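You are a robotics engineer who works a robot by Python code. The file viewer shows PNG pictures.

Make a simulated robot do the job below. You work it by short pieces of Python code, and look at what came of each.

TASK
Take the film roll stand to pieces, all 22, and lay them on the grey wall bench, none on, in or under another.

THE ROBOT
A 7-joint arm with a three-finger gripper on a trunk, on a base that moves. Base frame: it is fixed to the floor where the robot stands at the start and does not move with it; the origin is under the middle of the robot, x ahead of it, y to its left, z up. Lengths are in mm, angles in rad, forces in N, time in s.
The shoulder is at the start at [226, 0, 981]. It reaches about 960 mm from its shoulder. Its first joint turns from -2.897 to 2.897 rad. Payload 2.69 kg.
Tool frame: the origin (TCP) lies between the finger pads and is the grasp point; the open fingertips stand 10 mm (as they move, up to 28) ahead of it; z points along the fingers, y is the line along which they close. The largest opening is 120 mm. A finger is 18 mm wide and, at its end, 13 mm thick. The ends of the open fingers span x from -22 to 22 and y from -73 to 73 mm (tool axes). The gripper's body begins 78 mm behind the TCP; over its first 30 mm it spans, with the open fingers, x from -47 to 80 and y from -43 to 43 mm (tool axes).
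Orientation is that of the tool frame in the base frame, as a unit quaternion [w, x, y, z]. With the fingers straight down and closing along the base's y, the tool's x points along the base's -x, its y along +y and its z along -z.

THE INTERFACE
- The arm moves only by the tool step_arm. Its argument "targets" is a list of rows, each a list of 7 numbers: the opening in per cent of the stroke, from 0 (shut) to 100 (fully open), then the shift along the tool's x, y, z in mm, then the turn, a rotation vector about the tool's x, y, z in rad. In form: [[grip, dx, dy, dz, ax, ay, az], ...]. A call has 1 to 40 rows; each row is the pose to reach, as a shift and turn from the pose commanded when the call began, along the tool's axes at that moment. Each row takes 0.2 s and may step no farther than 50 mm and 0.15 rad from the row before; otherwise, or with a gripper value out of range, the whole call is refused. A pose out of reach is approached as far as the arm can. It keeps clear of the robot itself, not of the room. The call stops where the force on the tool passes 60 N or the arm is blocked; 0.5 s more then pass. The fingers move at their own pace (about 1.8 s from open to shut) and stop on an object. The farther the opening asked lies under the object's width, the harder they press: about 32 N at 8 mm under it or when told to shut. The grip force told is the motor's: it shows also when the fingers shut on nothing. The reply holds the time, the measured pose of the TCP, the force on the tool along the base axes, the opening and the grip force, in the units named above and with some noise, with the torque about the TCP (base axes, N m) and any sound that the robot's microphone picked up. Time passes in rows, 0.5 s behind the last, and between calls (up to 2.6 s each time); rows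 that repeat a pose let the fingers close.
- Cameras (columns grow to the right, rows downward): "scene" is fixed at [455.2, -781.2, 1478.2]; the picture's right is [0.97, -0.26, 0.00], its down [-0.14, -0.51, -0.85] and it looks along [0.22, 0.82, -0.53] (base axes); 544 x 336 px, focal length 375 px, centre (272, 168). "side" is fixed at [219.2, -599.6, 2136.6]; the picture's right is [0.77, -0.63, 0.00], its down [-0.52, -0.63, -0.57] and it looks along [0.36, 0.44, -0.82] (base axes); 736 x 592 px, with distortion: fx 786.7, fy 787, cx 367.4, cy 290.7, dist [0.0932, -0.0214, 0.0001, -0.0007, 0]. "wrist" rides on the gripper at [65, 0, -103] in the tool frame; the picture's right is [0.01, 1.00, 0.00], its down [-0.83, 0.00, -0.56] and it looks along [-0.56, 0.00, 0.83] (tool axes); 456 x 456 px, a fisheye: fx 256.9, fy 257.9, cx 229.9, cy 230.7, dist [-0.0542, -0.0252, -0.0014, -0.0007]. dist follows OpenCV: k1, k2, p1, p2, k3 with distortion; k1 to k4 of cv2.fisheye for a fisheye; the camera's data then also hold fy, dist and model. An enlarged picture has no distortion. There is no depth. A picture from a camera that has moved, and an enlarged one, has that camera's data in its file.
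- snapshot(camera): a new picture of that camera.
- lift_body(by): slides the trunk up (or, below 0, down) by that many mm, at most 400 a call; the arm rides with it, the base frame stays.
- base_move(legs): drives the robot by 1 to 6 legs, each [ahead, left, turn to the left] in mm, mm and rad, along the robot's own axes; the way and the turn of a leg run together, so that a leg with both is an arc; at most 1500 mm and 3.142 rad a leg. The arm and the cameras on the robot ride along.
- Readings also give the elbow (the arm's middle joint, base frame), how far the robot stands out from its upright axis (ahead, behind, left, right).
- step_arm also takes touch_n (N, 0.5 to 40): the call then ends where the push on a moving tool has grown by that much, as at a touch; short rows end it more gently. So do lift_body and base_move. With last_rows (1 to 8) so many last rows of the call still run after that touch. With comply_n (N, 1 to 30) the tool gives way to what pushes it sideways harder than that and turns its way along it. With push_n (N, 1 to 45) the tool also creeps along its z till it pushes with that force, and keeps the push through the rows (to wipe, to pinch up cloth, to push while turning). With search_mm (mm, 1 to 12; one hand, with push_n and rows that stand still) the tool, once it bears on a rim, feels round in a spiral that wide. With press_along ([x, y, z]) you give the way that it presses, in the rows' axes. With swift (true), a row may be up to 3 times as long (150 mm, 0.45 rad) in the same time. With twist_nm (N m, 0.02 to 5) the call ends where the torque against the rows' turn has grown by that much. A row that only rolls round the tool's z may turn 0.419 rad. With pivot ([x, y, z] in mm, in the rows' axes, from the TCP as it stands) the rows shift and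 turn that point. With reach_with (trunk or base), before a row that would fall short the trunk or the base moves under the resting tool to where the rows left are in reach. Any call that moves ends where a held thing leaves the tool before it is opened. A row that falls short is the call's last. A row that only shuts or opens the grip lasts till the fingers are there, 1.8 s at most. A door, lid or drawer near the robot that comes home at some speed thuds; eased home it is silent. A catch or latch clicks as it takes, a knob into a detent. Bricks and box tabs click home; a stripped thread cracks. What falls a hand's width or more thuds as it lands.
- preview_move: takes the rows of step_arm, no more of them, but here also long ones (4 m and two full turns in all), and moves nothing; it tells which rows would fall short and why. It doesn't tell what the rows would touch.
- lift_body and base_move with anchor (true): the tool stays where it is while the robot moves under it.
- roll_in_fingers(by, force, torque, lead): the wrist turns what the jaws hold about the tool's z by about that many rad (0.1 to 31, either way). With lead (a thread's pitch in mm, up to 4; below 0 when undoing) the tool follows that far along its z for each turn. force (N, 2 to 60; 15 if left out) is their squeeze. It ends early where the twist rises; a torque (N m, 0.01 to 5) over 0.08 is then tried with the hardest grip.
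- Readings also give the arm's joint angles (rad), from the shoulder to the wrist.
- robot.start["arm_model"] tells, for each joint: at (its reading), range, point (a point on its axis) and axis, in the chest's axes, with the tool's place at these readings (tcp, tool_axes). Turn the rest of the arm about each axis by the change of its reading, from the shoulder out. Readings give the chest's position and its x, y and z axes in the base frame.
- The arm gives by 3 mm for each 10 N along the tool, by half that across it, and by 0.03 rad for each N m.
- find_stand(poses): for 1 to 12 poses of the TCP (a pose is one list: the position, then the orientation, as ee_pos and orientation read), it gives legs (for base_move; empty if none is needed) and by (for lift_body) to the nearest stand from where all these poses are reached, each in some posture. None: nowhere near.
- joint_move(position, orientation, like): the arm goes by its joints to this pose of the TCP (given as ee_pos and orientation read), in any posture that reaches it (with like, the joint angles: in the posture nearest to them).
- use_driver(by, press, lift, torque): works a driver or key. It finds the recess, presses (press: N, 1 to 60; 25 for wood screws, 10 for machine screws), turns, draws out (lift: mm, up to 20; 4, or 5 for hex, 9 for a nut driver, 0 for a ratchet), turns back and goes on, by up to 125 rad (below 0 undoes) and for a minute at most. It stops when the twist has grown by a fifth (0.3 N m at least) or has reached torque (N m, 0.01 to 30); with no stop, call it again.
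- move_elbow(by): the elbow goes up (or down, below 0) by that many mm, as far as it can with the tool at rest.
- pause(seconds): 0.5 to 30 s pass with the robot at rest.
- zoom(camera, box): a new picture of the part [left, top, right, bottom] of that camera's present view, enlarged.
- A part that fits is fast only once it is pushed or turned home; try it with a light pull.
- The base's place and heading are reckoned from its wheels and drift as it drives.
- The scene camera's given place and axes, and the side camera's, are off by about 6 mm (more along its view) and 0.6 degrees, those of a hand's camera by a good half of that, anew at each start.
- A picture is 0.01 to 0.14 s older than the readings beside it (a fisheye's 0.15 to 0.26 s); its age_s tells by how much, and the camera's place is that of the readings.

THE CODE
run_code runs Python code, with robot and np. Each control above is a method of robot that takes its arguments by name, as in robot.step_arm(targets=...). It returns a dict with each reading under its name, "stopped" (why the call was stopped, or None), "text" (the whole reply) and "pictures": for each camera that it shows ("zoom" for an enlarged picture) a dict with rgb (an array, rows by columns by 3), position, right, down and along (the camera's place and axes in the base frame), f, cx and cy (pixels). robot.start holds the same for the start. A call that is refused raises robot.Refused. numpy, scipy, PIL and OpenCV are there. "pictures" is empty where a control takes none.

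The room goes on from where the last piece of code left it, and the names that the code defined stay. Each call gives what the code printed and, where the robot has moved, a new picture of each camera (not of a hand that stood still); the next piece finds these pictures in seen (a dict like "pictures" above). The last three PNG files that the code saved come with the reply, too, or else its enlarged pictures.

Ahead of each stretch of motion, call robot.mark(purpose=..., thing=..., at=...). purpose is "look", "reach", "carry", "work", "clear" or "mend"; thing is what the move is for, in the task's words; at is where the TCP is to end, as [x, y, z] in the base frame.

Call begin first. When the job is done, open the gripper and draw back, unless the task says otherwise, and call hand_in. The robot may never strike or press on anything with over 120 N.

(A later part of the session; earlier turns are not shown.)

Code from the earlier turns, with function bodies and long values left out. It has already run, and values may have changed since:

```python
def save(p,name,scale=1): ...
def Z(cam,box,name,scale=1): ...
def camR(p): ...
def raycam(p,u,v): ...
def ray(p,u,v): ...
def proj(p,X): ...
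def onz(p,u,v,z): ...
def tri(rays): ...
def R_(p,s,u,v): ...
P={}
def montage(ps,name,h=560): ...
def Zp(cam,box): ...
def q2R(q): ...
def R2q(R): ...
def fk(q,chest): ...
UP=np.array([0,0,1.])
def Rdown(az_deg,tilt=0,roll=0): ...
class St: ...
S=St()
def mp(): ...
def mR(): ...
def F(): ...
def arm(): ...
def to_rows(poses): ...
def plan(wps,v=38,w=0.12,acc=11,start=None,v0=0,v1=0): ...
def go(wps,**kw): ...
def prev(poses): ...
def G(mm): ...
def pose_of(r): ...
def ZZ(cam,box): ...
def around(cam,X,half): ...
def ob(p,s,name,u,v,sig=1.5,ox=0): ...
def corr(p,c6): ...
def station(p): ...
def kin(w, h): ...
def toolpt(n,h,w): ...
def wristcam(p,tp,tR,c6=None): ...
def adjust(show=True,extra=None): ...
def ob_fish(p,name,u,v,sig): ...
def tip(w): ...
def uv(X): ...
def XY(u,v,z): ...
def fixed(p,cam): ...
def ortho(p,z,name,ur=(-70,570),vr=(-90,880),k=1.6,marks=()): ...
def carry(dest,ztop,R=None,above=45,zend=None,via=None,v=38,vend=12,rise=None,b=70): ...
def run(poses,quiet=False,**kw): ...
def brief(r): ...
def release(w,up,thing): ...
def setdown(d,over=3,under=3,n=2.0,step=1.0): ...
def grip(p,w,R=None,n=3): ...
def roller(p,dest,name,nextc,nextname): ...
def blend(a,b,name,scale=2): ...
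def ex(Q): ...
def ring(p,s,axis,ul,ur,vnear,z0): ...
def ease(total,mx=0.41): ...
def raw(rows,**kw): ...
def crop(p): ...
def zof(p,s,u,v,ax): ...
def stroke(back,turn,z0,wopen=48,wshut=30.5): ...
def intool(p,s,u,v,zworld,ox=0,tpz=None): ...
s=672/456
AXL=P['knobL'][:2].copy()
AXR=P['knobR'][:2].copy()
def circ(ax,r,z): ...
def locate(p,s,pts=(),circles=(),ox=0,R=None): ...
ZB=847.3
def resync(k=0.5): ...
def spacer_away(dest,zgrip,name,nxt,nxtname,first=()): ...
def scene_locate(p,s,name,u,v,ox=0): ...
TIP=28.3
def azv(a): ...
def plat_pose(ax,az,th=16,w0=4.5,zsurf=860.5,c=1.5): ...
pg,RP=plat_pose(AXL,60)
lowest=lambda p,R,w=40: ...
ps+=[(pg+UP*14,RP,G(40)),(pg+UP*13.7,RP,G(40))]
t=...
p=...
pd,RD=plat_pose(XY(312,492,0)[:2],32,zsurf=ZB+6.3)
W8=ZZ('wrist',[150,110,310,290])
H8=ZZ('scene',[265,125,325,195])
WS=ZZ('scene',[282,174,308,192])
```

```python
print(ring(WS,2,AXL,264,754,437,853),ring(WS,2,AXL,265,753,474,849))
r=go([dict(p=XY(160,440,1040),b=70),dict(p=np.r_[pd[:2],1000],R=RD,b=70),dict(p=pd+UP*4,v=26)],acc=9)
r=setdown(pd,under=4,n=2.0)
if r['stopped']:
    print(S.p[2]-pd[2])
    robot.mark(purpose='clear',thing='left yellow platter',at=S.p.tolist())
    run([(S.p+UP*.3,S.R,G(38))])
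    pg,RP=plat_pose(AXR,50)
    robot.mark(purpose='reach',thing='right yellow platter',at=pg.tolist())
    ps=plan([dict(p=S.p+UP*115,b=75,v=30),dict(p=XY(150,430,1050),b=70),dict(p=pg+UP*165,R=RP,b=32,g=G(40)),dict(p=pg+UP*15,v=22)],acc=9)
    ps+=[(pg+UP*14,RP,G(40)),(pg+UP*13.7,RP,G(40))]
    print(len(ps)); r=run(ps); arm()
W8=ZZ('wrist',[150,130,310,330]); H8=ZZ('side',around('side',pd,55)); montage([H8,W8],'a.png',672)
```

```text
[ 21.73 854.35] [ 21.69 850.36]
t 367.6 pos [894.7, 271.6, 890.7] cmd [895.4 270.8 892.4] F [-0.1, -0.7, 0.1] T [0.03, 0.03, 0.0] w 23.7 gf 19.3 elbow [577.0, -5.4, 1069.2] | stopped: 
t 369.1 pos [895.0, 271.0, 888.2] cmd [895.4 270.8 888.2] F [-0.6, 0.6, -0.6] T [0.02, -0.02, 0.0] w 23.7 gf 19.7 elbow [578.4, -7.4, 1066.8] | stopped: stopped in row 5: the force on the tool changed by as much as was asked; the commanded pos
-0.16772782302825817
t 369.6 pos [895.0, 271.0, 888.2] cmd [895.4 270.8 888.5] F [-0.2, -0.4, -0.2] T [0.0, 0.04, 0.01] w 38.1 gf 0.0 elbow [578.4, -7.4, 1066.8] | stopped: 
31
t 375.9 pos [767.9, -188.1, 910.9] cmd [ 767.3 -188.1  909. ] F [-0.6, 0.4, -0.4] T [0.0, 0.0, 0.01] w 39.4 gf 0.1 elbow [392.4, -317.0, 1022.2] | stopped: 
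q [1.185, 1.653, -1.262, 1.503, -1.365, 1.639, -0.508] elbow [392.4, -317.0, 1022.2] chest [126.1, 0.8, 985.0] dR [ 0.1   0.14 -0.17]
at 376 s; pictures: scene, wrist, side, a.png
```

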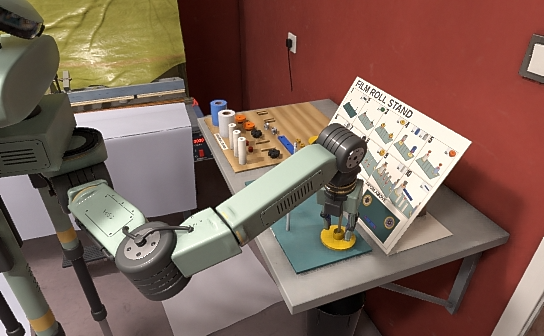

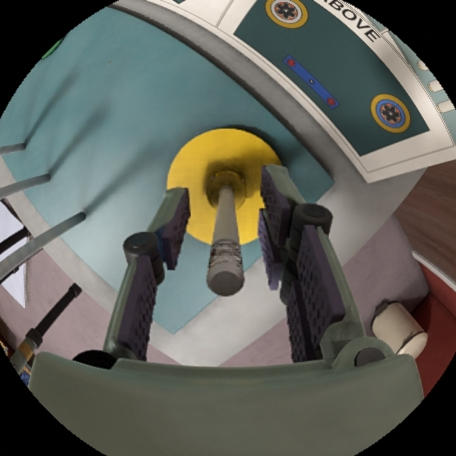

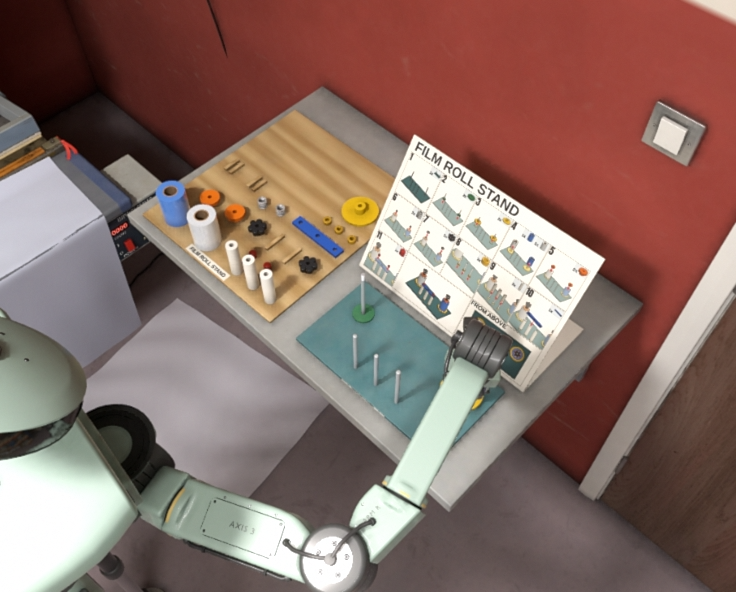

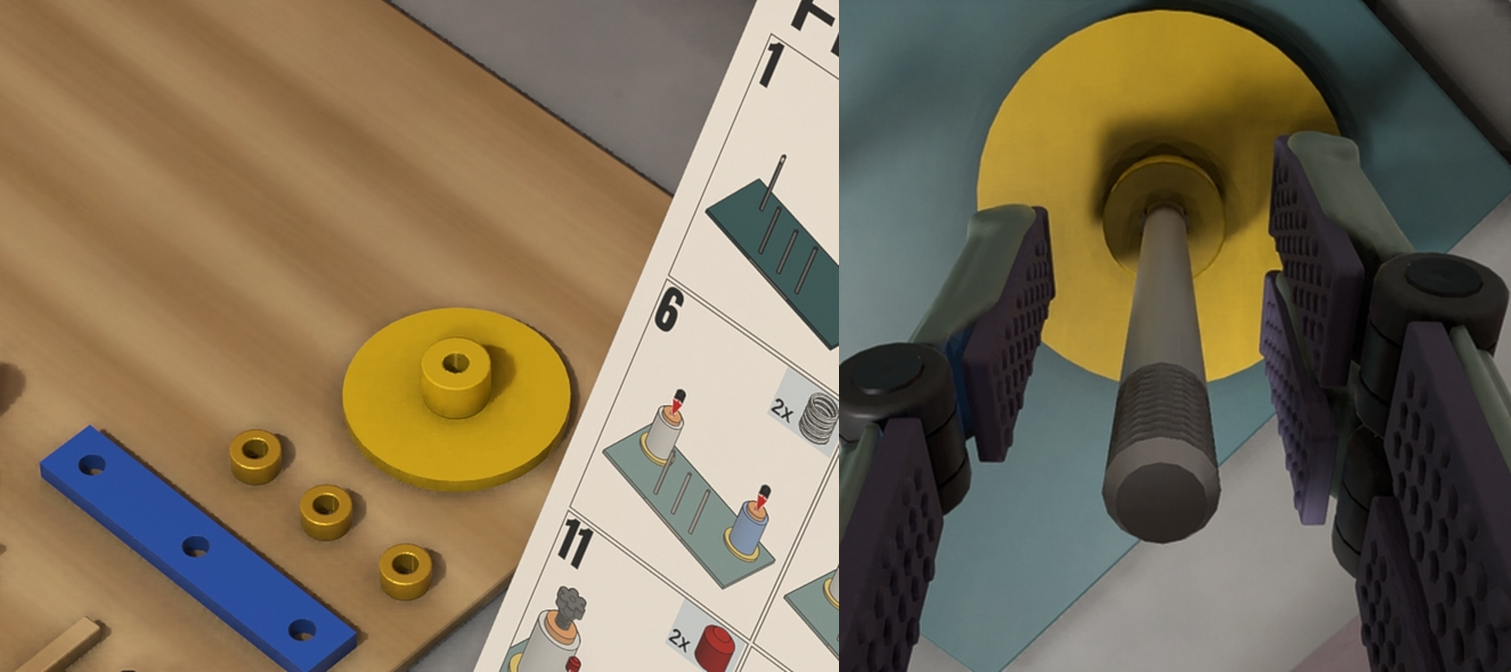

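```python
t=locate(W8,s,pts=[(np.r_[AXR,982],1161,498)],circles=[(AXR,11.9,876.7,dict(l=1103,r=1226,t=163)),(AXR,39.8,860.3,dict(l=977,t=9))],ox=839)
print('spindle top in tool',mR().T@(np.r_[AXR,982]-t),'hub',mR().T@(np.r_[AXR,872]-t))
if np.linalg.norm(S.p[:2]-t[:2])<3.5 and abs(S.p[2]-t[2])<5:
    S.p=np.r_[t[:2],(t[2]+mp()[2]+S.p[2])/3]
    r=run([(pg+UP*z,RP,G(g)) for z,g in ((11,38),(7,35),(4,33),(2,33),(.8,33),(0,33))],touch_n=3)
    p=S.p.copy(); r=grip(p,17)
    if 22<r['gripper_width']<25 and np.linalg.norm(F())<3.5:
        pd,RD=plat_pose(XY(280,612,0)[:2],38,zsurf=ZB+6.3)
        robot.mark(purpose='carry',thing='right yellow platter, to the bench',at=pd.tolist())
        r=run([(p+UP*z,S.R,S.g) for z in (3,9,18)])
        if np.linalg.norm(F())<3.5:
            r=go([dict(p=p+UP*146,v=20)],acc=8)
W8=ZZ('wrist',[150,110,310,290]); H8=ZZ('scene',[310,165,380,255]); WS=ZZ('scene',[324,228,352,248]); montage([H8,W8],'a.png',672); save(WS,'b.png',2)
```

```text
true TCP [ 767.22 -186.45  911.37] cmd-true [ 0.04 -1.61 -2.4 ] res [-1.   0.1  0.8  1.7 -1.1  0.6  0.8]
spindle top in tool [ 30.29   1.03 -64.76] hub [-0.29  1.13 40.9 ]
t 377.3 pos [767.4, -188.7, 895.6] cmd [ 767.3 -188.1  895.3] F [0.1, 0.9, 0.3] T [0.01, -0.03, -0.01] w 32.9 gf 0.1 elbow [391.4, -322.3, 1016.4] | stopped: 
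t 378.5 pos [767.2, -188.9, 895.2] cmd [ 767.3 -188.1  895.3] F [0.3, 0.5, 0.2] T [0.05, -0.02, 0.0] w 24.2 gf 24.4 elbow [391.4, -322.3, 1016.4] | stopped: 
    ['mean force: [0.11, -0.25, -0.1]']
t 379.6 pos [767.9, -189.0, 913.5] cmd [ 767.3 -188.1  913.3] F [0.6, -0.7, -0.5] T [0.01, -0.01, 0.02] w 24.2 gf 25.0 elbow [390.2, -320.2, 1024.7] | stopped: 
t 381.8 pos [769.1, -188.3, 1042.4] cmd [ 767.3 -188.1 1041.3] F [-1.0, 0.0, 1.0] T [0.01, 0.08, 0.0] w 24.2 gf 24.1 elbow [409.4, -289.7, 1095.1] | stopped:
at 382 s; pictures: scene, wrist, side, a.png, b.png
```

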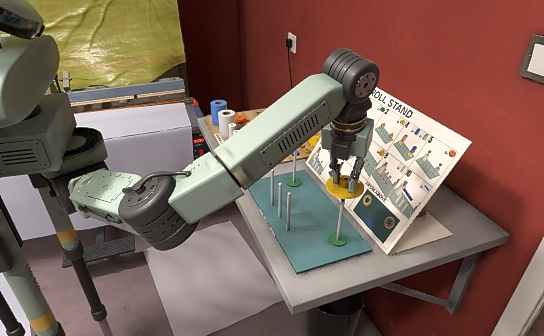

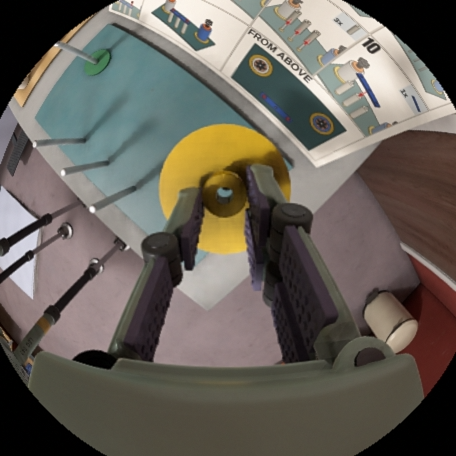

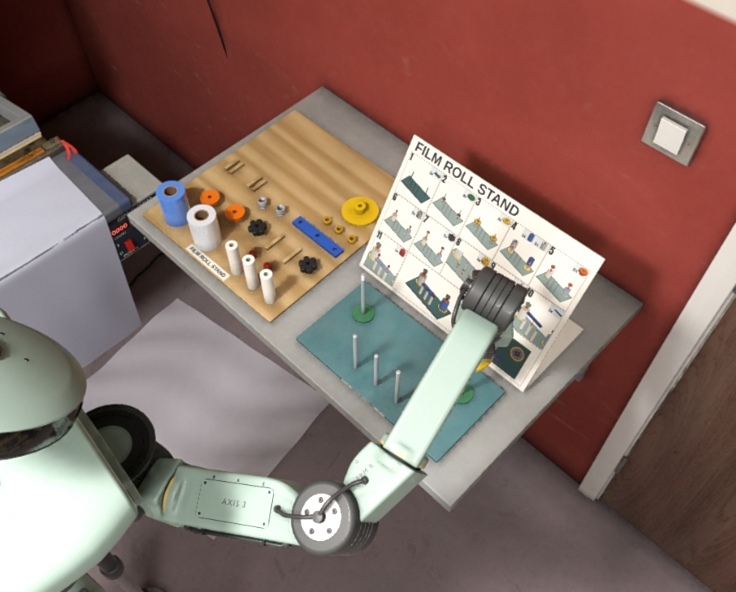

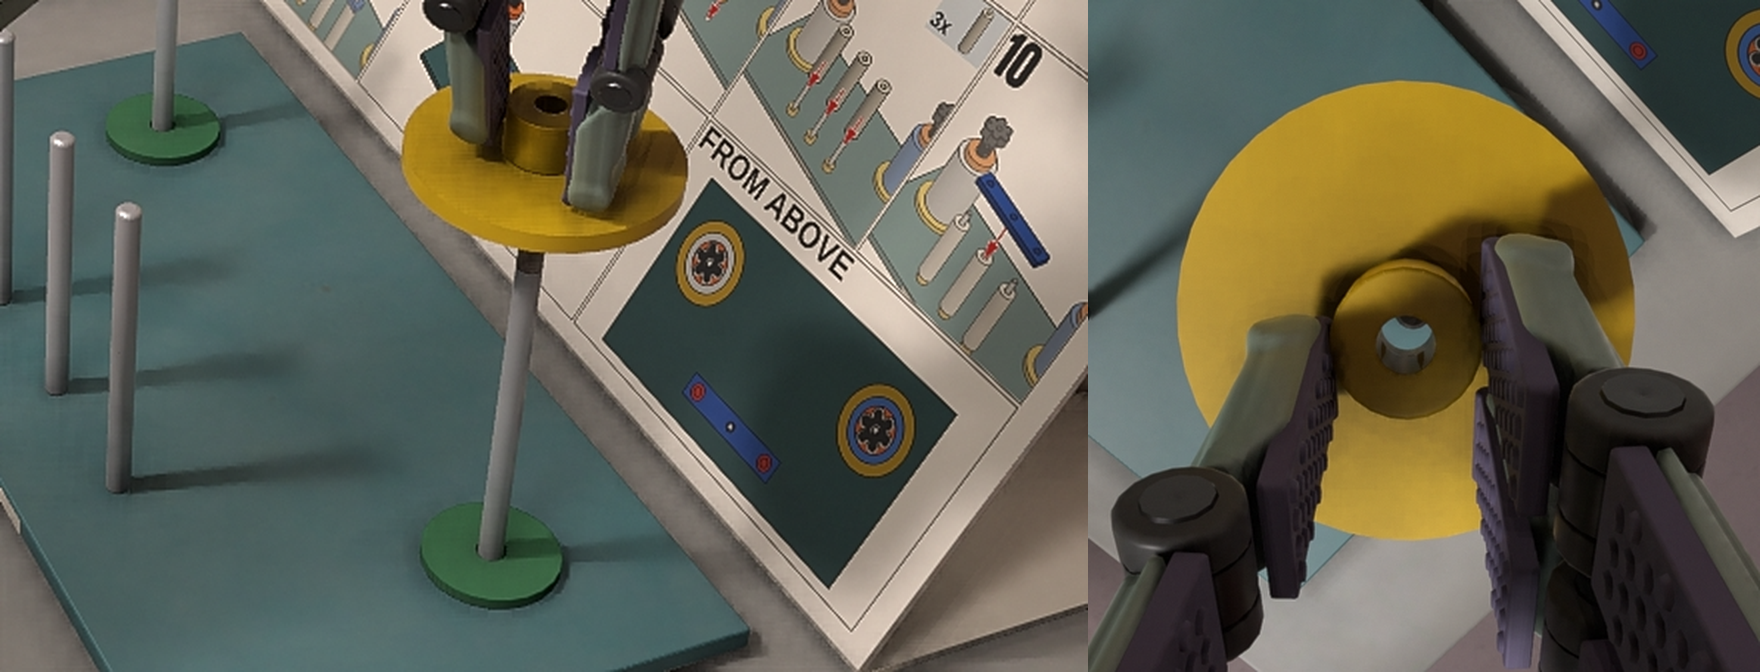

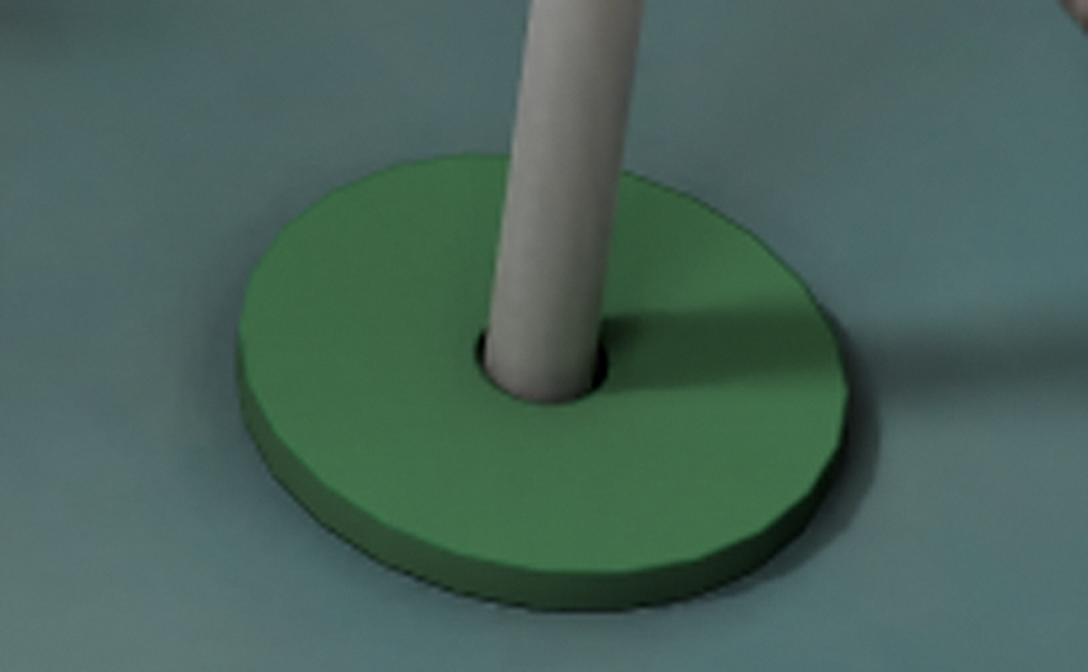

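```python
r=go([dict(p=XY(122,160,1060),b=60),dict(p=XY(145,420,1058),b=70),dict(p=np.r_[pd[:2],1005],R=RD,b=70),dict(p=pd+UP*4,v=26)],acc=9)
r=setdown(pd,under=4,n=2.0)
if r['stopped']:
    print(S.p[2]-pd[2])
    robot.mark(purpose='clear',thing='right yellow platter',at=S.p.tolist())
    run([(S.p+UP*.3,S.R,G(38))])
arm()
WF1=ZZ('wrist',[160,160,230,230]); WF2=ZZ('wrist',[240,150,310,220]); montage([WF1,WF2],'a.png',800)
```

```text
t 386.9 pos [849.9, 384.2, 890.5] cmd [850.4 385.2 892.4] F [0.2, -0.5, -1.2] T [0.01, 0.02, 0.0] w 24.2 gf 24.8 elbow [569.9, 70.3, 1064.6] | stopped: 
t 388.1 pos [850.2, 384.1, 889.8] cmd [850.4 385.2 889.8] F [-0.3, -0.9, -0.1] T [0.02, -0.03, -0.01] w 24.2 gf 24.8 elbow [572.5, 69.0, 1060.5] | stopped: stopped in row 3: the force on the tool changed by as much as was asked; the commanded pos
1.4322721769716509
t 389.0 pos [850.2, 384.1, 889.8] cmd [850.4 385.2 890.1] F [0.2, 0.3, 0.5] T [0.01, -0.01, 0.0] w 38.3 gf 0.1 elbow [572.5, 69.0, 1060.5] | stopped: 
q [-0.096, 1.799, -1.595, 0.874, -1.468, 1.436, 0.316] elbow [572.5, 69.0, 1060.5] chest [126.5, -0.3, 982.8] dR [-0.11 -0.11 -0.09]
at 389 s; pictures: scene, wrist, side, a.png
```

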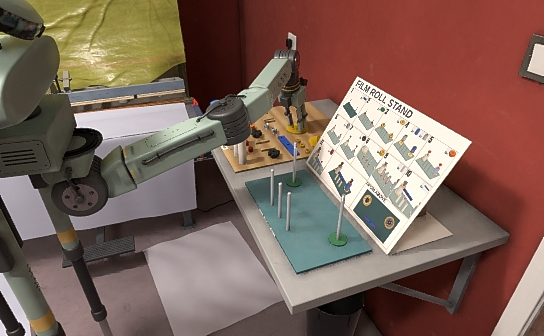

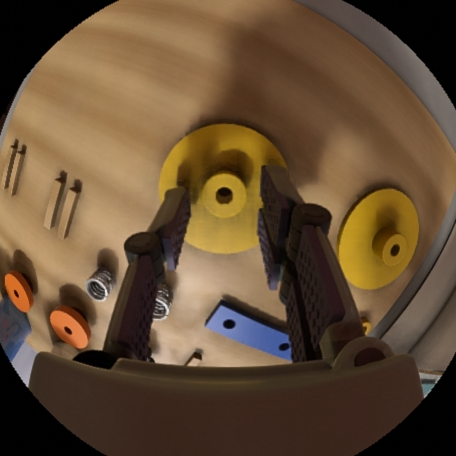

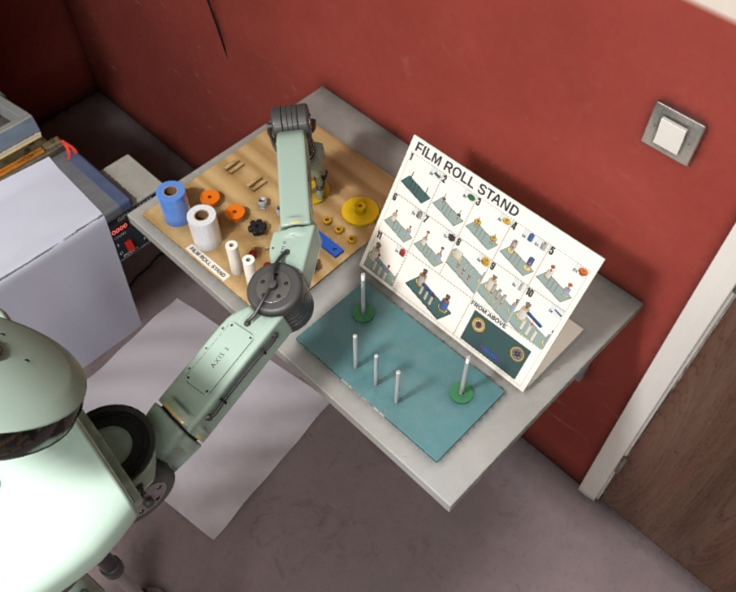

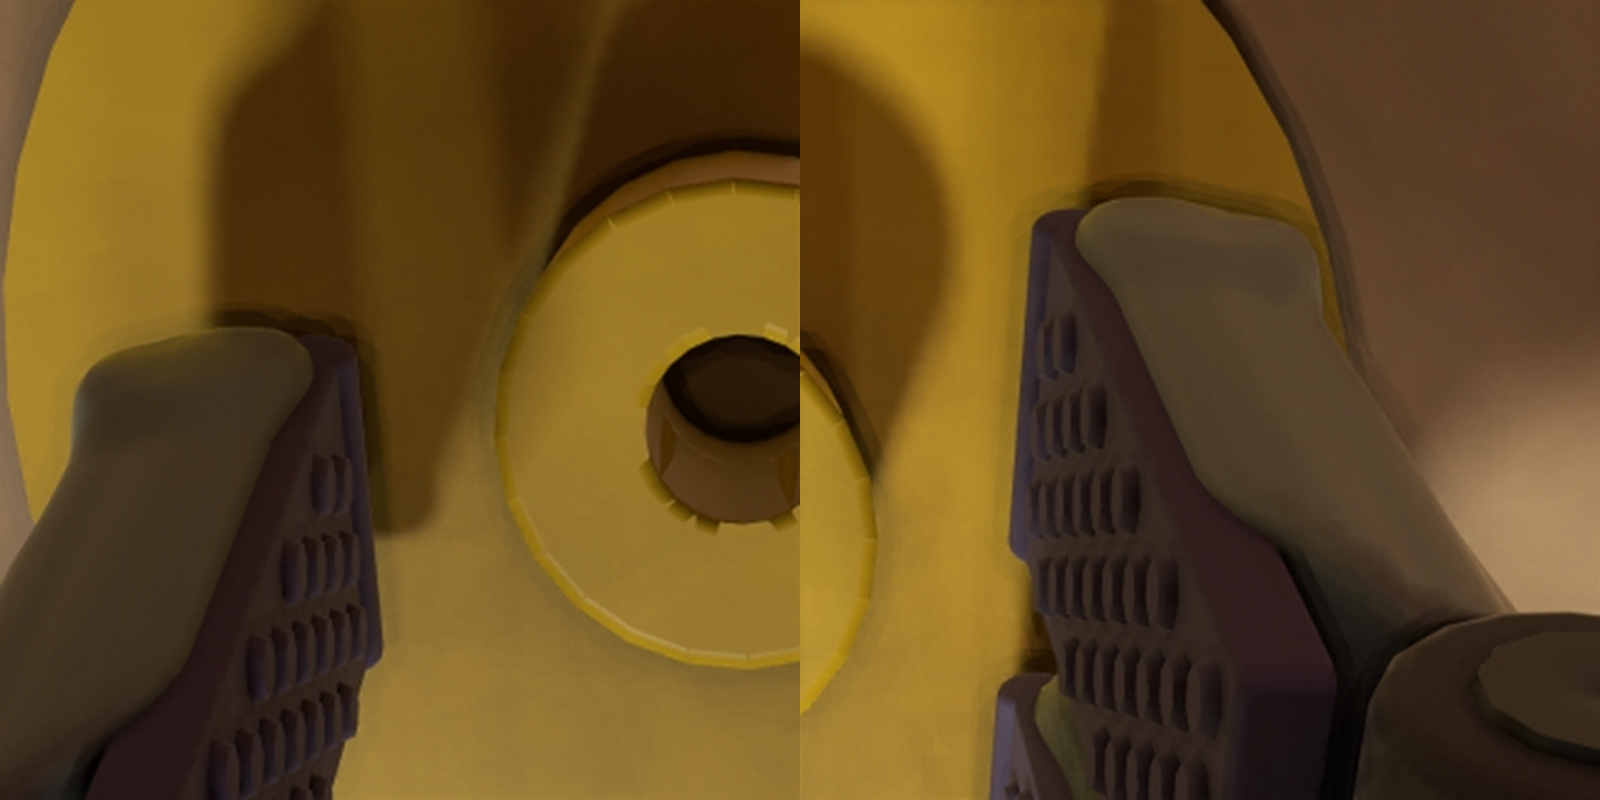

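```python
RW=21.8; TW=4.0
def wash_pose(ax,az,zsurf,a=25.5,b=6.2,dB=3.8,show=False):
    roll=-np.degrees(np.arcsin(np.sin(np.radians(b))/np.cos(np.radians(a)))); R=Rdown(az,-a,roll)
    yh=R[:,1].copy(); yh[2]=0; yh/=np.linalg.norm(yh); wh=np.cross(yh,-UP)
    w=42.
    for _ in range(20):
        B=R@np.array([-22,w/2,TIP]); A=R@np.array([-9,-w/2,TIP]); A2=R@np.array([-9,-w/2-13,TIP]); z0=min(B[2],A2[2])
        wc=B@wh+dB
        # pair face touches the top rim
        yface=(w/2-R[2,1]*(z0+TW))/(R[:,1]@yh); C=wh*wc+yh*(yface-RW)+UP*z0
        E=A-R[:,2]*(z0+3-A[2])/(-R[2,2]); gap=np.linalg.norm((E-C)[:2])-RW; w-=gap
    p=np.r_[ax,zsurf]-C
    if show:
        print('opening',w,'heights B,A,A back',B[2]-z0,A[2]-z0,A2[2]-z0,'single contact off centre',(E-C)@wh,'centre in tool',R.T@(C+2*UP))
        for z in (-78,-85,-89):
            o=R.T@C; dvec=R.T@UP; print(z,o+dvec*(z-o[2])/dvec[2])
        print('top',R.T@(C+133*UP))
    return p,R
pw,RWL=wash_pose(AXL,65,849.3,show=True); print(pw)
ps=plan([dict(p=S.p+UP*115,b=75,v=30),dict(p=XY(150,420,1045),b=60),dict(p=pw+UP*178,R=RWL,b=32,g=G(54)),dict(p=pw+UP*15,v=22)],acc=9); print(len(ps)); prev(ps)
for p,R,g in ps: print(np.round(uv(p)),round(lowest(p,R,54)),np.round(R.T@(np.r_[AXL,982]-p)))
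for k,(a,az) in {'w1':(XY(352,575,0)[:2],34),'w2':(XY(275,695,0)[:2],42),'w3':(XY(345,640,0)[:2],38)}.items():
    p,R=wash_pose(a,az,ZB); print(k,p,np.linalg.norm(p-235*R[:,2]-np.array([226,0,982]))); prev([(p+UP*100,R,30),(p,R,30)])
```

```text
opening 42.25533172736492 heights B,A,A back 0.37089596737013864 1.4039916241782997 0.0 single contact off centre 7.146569233913529 centre in tool [-16.84  -0.76  26.33]
-78 [ 33.29  11.81 -78.  ]
-85 [ 36.65  12.66 -85.  ]
-89 [ 38.57  13.14 -89.  ]
top [ 39.56  13.39 -91.06]
[745.2   72.7  882.22]
24
every row is in reach
[269. 606. 897.] 863 [-243.  185. -159.]
[269. 606. 912.] 879 [-248.  185. -144.]
[269. 605. 936.] 903 [-254.  185. -120.]
[267. 602. 963.] 930 [-258.  183.  -94.]
[262. 593. 984.] 951 [-255.  179.  -71.]
[ 252.  579. 1002.] 969 [-245.  171.  -49.]
[ 236.  554. 1016.] 982 [-223.  159.  -29.]
[ 216.  523. 1023.] 990 [-193.  142.  -13.]
[ 196.  492. 1030.] 996 [-163.  126.    3.]
[ 176.  460. 1036.] 1003 [-133.  110.   18.]
[ 160.  430. 1042.] 1009 [-108.   89.   31.]
[ 148.  400. 1047.] 1013 [-90.  65.  40.]
[ 141.  371. 1052.] 1016 [-76.  40.  48.]
[ 135.  342. 1055.] 1018 [-60.  17.  56.]
[ 131.  320. 1056.] 1018 [-45.   2.  61.]
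[ 129.  311. 1046.] 1008 [-34.  -3.  55.]
[ 129.  308. 1029.] 990 [-24.  -2.  41.]
[ 129.  308. 1007.] 968 [-14.  -0.  21.]
[129. 308. 985.] 946 [-5.  2.  1.]
[129. 308. 963.] 924 [  5.   5. -18.]
[129. 308. 941.] 902 [ 14.   7. -38.]
[129. 308. 919.] 880 [ 24.   9. -58.]
[129. 308. 904.] 865 [ 30.  11. -72.]
[129. 308. 897.] 858 [ 33.  12. -77.]
w1 [937.79 368.56 880.22] 707.1445659882393
would fall short: row 1 (row 1: the arm is stretched; short by 12.0 mm and 0.017 rad; another posture of the arm reaches the last pose; with reach_with the robot looks for a place from which the rows are in reach)
w2 [846.71 478.98 880.22] 690.6815593248065
every row is in reach
w3 [922.96 432.43 880.22] 725.7274697624549
would fall short: row 1, 2 (row 1: the arm is stretched; short by 42.0 mm and 0.07 rad; another posture of the arm reaches the last pose; with reach_with the robot looks for a place from which the rows are in reach)
at 389 s; pictures: scene, wrist, side
```

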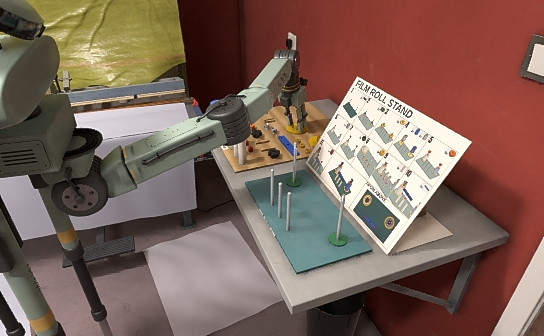

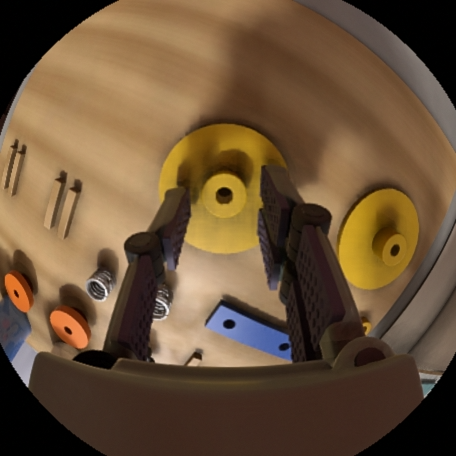

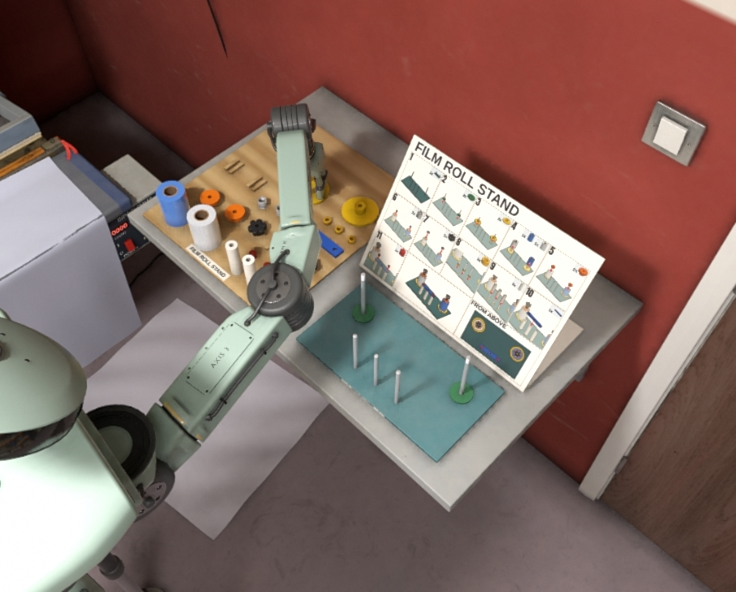

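```python
robot.mark(purpose='reach',thing='left green washer',at=pw.tolist())
ps=plan([dict(p=S.p+UP*115,b=75,v=30),dict(p=XY(150,420,1045),b=60),dict(p=pw+UP*178,R=RWL,b=32,g=G(54)),dict(p=pw+UP*22,v=22)],acc=9)
ps+=[(pw+UP*z,RWL,G(54)) for z in (20.8,20.2,20)]
r=run(ps); arm()
W8=ZZ('wrist',[130,110,350,350]); H8=ZZ('scene',[268,150,318,200]); montage([H8,W8],'a.png',672)
```

```text
t 394.6 pos [746.0, 71.7, 901.3] cmd [745.2  72.7 902.2] F [-0.2, -0.7, -0.4] T [0.02, 0.01, -0.01] w 53.9 gf 0.2 elbow [460.7, -273.5, 990.0] | stopped: 
q [0.946, 1.573, -1.218, 1.92, -1.506, 1.445, -0.119] elbow [460.7, -273.5, 990.0] chest [125.8, -0.3, 977.6] dR [-0.   -0.18 -0.13]
at 395 s; pictures: scene, wrist, side, a.png
```

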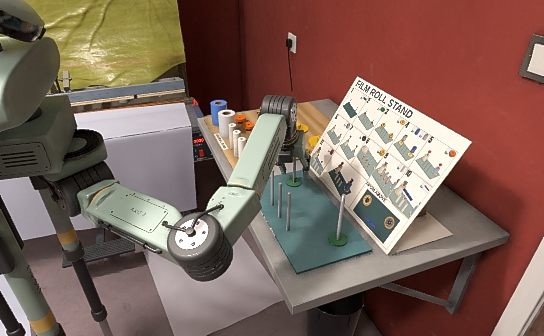

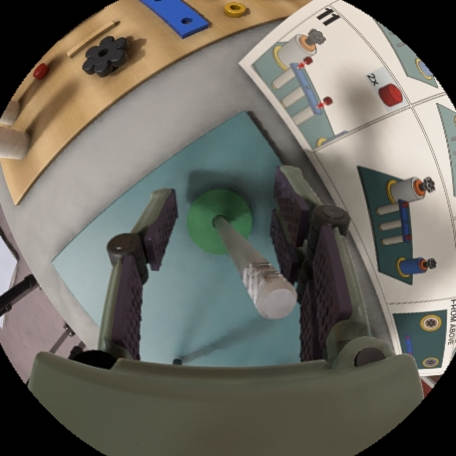

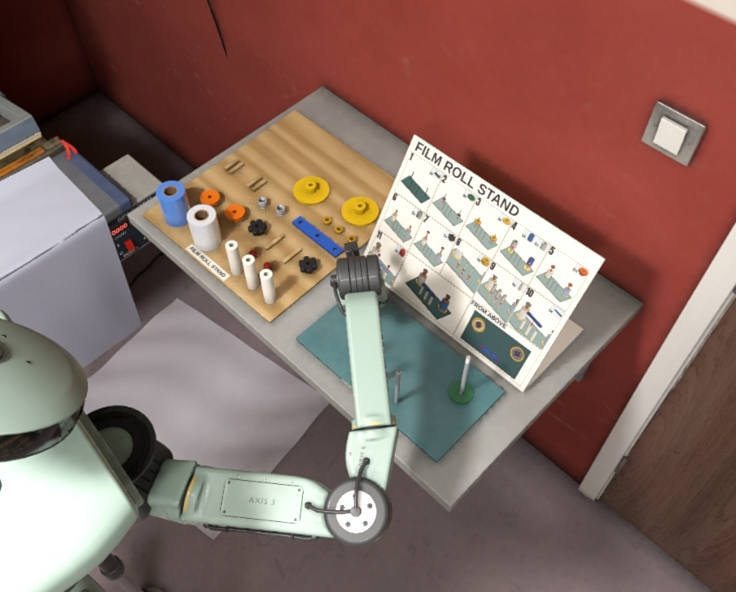

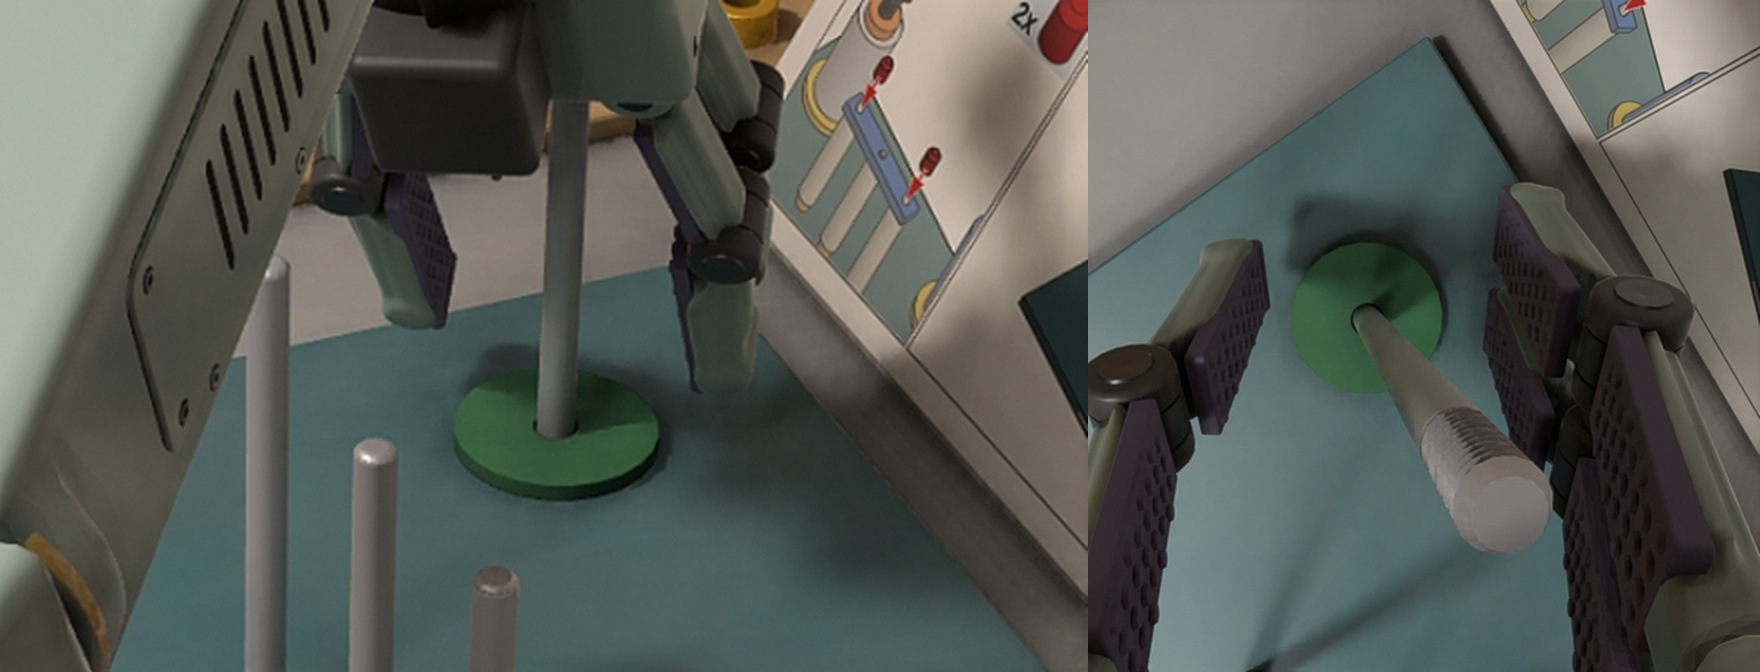

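```python
t=locate(W8,s,pts=[(np.r_[AXL,982],1503,512),(P['plate_fl'],1430,38)],circles=[(AXL,RW,853.3,dict(l=1291,r=1442,t=243,b=393))],ox=1088)
print('spindle top in tool',mR().T@(np.r_[AXL,982]-t))
q=wristcam(W8,t,mR()); print('washer centre seen',onz(q,(1366.5-1088+.5)/s,318.5/s,853.3),AXL)
if np.linalg.norm(S.p[:2]-t[:2])<3.5 and abs(S.p[2]-t[2])<5:
    S.p=np.r_[t[:2],(t[2]+mp()[2]+S.p[2])/3]
    r=run([(pw+UP*z,RWL,G(g)) for z,g in ((17,53),(12,51),(8,50),(5,50))],touch_n=3)
    if not r['stopped']:
        r=run([(pw+UP*z,RWL,G(50)) for z in np.arange(4.2,-4.1,-0.7)],touch_n=1.8)
        print('touch at',S.p[2]-pw[2],mp()[2]-pw[2])
W8=ZZ('wrist',[150,150,310,310]); H8=ZZ('scene',[277,166,311,192]); montage([H8,W8],'a.png',672)
```

```text
true TCP [745.24  71.32 904.03] cmd-true [-0.04  1.39 -1.81] res [ 0.8 -0.  -1.7  0.7 -0.3 -1.  -0.2 -0.4]
spindle top in tool [ 30.91  10.39 -70.89]
washer centre seen [745.74  68.5  853.3 ] [745.72  68.15]
t 395.9 pos [745.3, 73.3, 887.4] cmd [745.2  72.7 887.2] F [0.2, -0.7, -0.1] T [0.04, -0.01, 0.0] w 49.3 gf 0.0 elbow [461.0, -275.0, 985.2] | stopped: 
t 398.3 pos [746.6, 72.9, 883.4] cmd [745.2  72.7 883.4] F [0.3, -0.4, -0.1] T [0.01, 0.0, -0.01] w 49.3 gf 0.0 elbow [460.3, -274.3, 985.4] | stopped: stopped in row 9: the force on the tool changed by as much as was asked; the commanded pos
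touch at 1.1799864440874899 1.1799864440874899
at 398 s; pictures: scene, wrist, side, a.png
```

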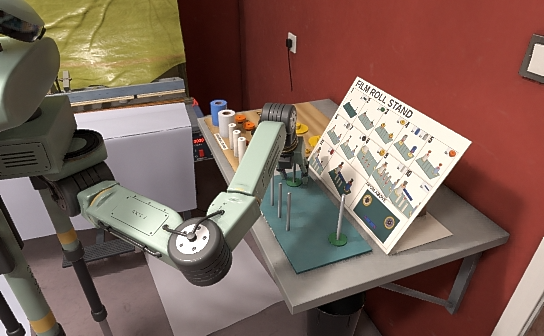

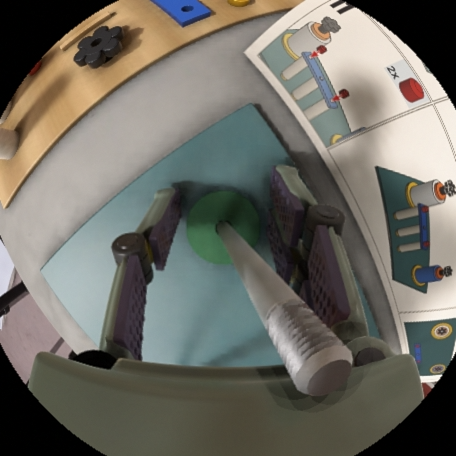

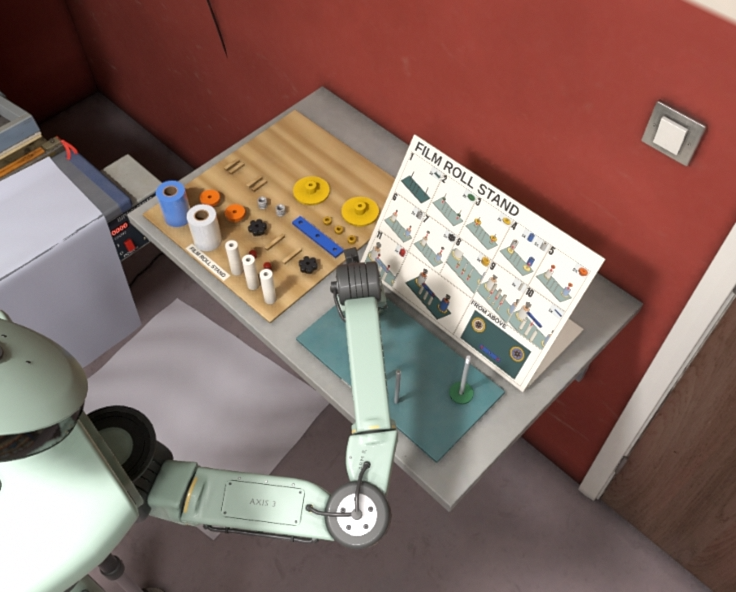

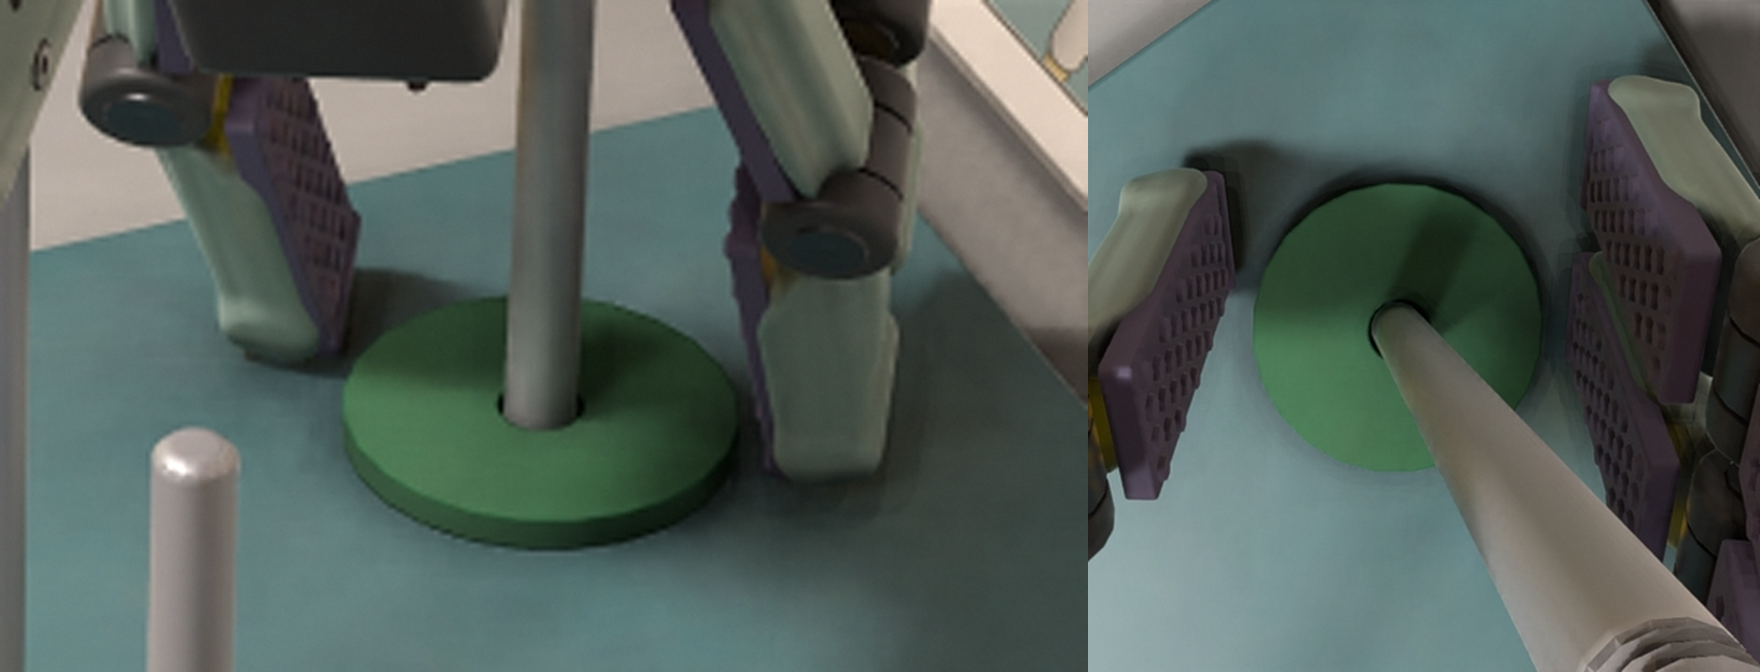

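```python
t=locate(W8,s,circles=[(AXL,RW,853.3,dict(l=1253,r=1541,t=184,b=473))],ox=1088)
print('washer centre in tool',mR().T@(np.r_[AXL,851.3]-t),'wanted',RWL.T@(np.r_[AXL,851.3]-pw))
q=wristcam(W8,np.r_[t[:2],883],mR()); c=onz(q,(1397-1088+.5)/s,328.5/s,853.3); print('at z=883: offset of the washer',c[:2]-AXL, 'TCP xy',t[:2]-(c[:2]-AXL),pw[:2])
p=S.p-UP*0.4
r=run([(p,S.R,G(46)),(p,S.R,G(36)),(p,S.R,G(36)),(p,S.R,G(36))])
W8=ZZ('wrist',[150,150,310,310]); H8=ZZ('scene',[277,166,311,192]); montage([H8,W8],'a.png',672)
```

```text
true TCP [745.38  72.64 882.36] cmd-true [-0.18  0.06  1.04] res [-0.6  0.6  0.6 -0.6]
washer centre in tool [-16.83  -1.    26.48] wanted [-16.84  -0.76  26.33]
at z=883: offset of the washer [-0.07  0.54] TCP xy [745.44  72.1 ] [745.2  72.7]
t 399.4 pos [746.3, 72.9, 883.5] cmd [745.2  72.7 883. ] F [-0.9, -0.1, 2.4] T [-0.01, -0.06, 0.02] w 41.1 gf 15.3 elbow [460.3, -274.3, 985.4] | stopped: 
    ['mean force: [-0.08, 0.33, 1.94]']
at 399 s; pictures: scene, wrist, side, a.png
```

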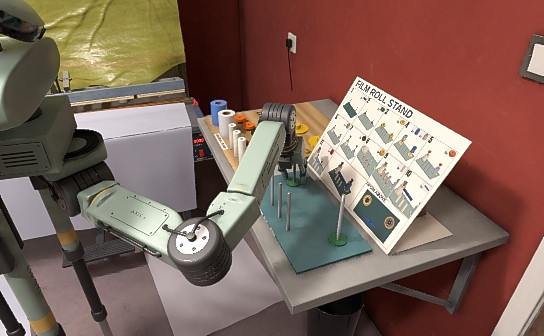

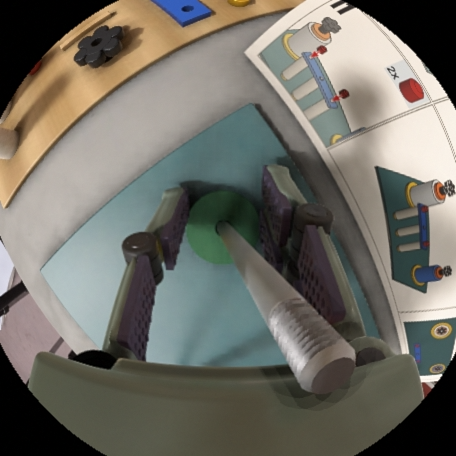

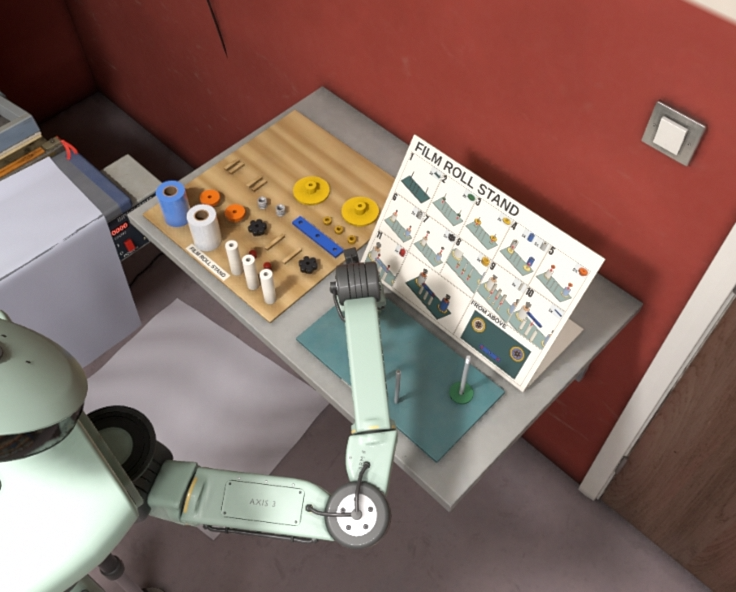

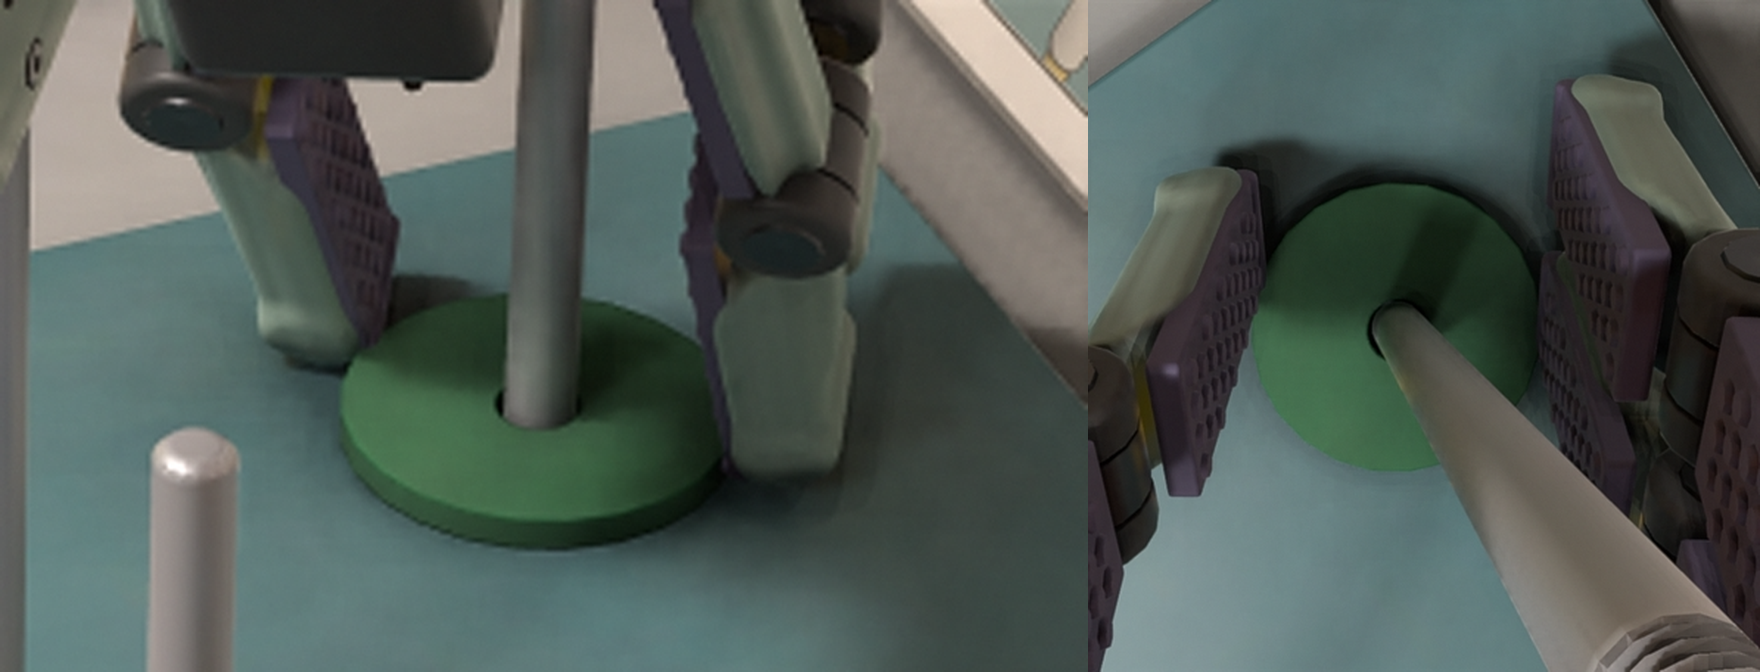

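```python
pdw,RDW=wash_pose(XY(275,695,0)[:2],42,ZB)
robot.mark(purpose='carry',thing='left green washer, to the bench',at=pdw.tolist())
r=run([(p+UP*z,S.R,S.g) for z in (2,5,10,16,21,23)])
W8=ZZ('wrist',[150,150,310,310]); H8=ZZ('scene',[277,163,311,192]); montage([H8,W8],'a.png',672)
```

```text
t 400.9 pos [745.4, 72.4, 904.4] cmd [745.2  72.7 906. ] F [-0.3, 0.0, -1.0] T [0.02, -0.01, 0.01] w 41.1 gf 15.6 elbow [465.6, -273.3, 995.8] | stopped:
at 401 s; pictures: scene, wrist, side, a.png
```

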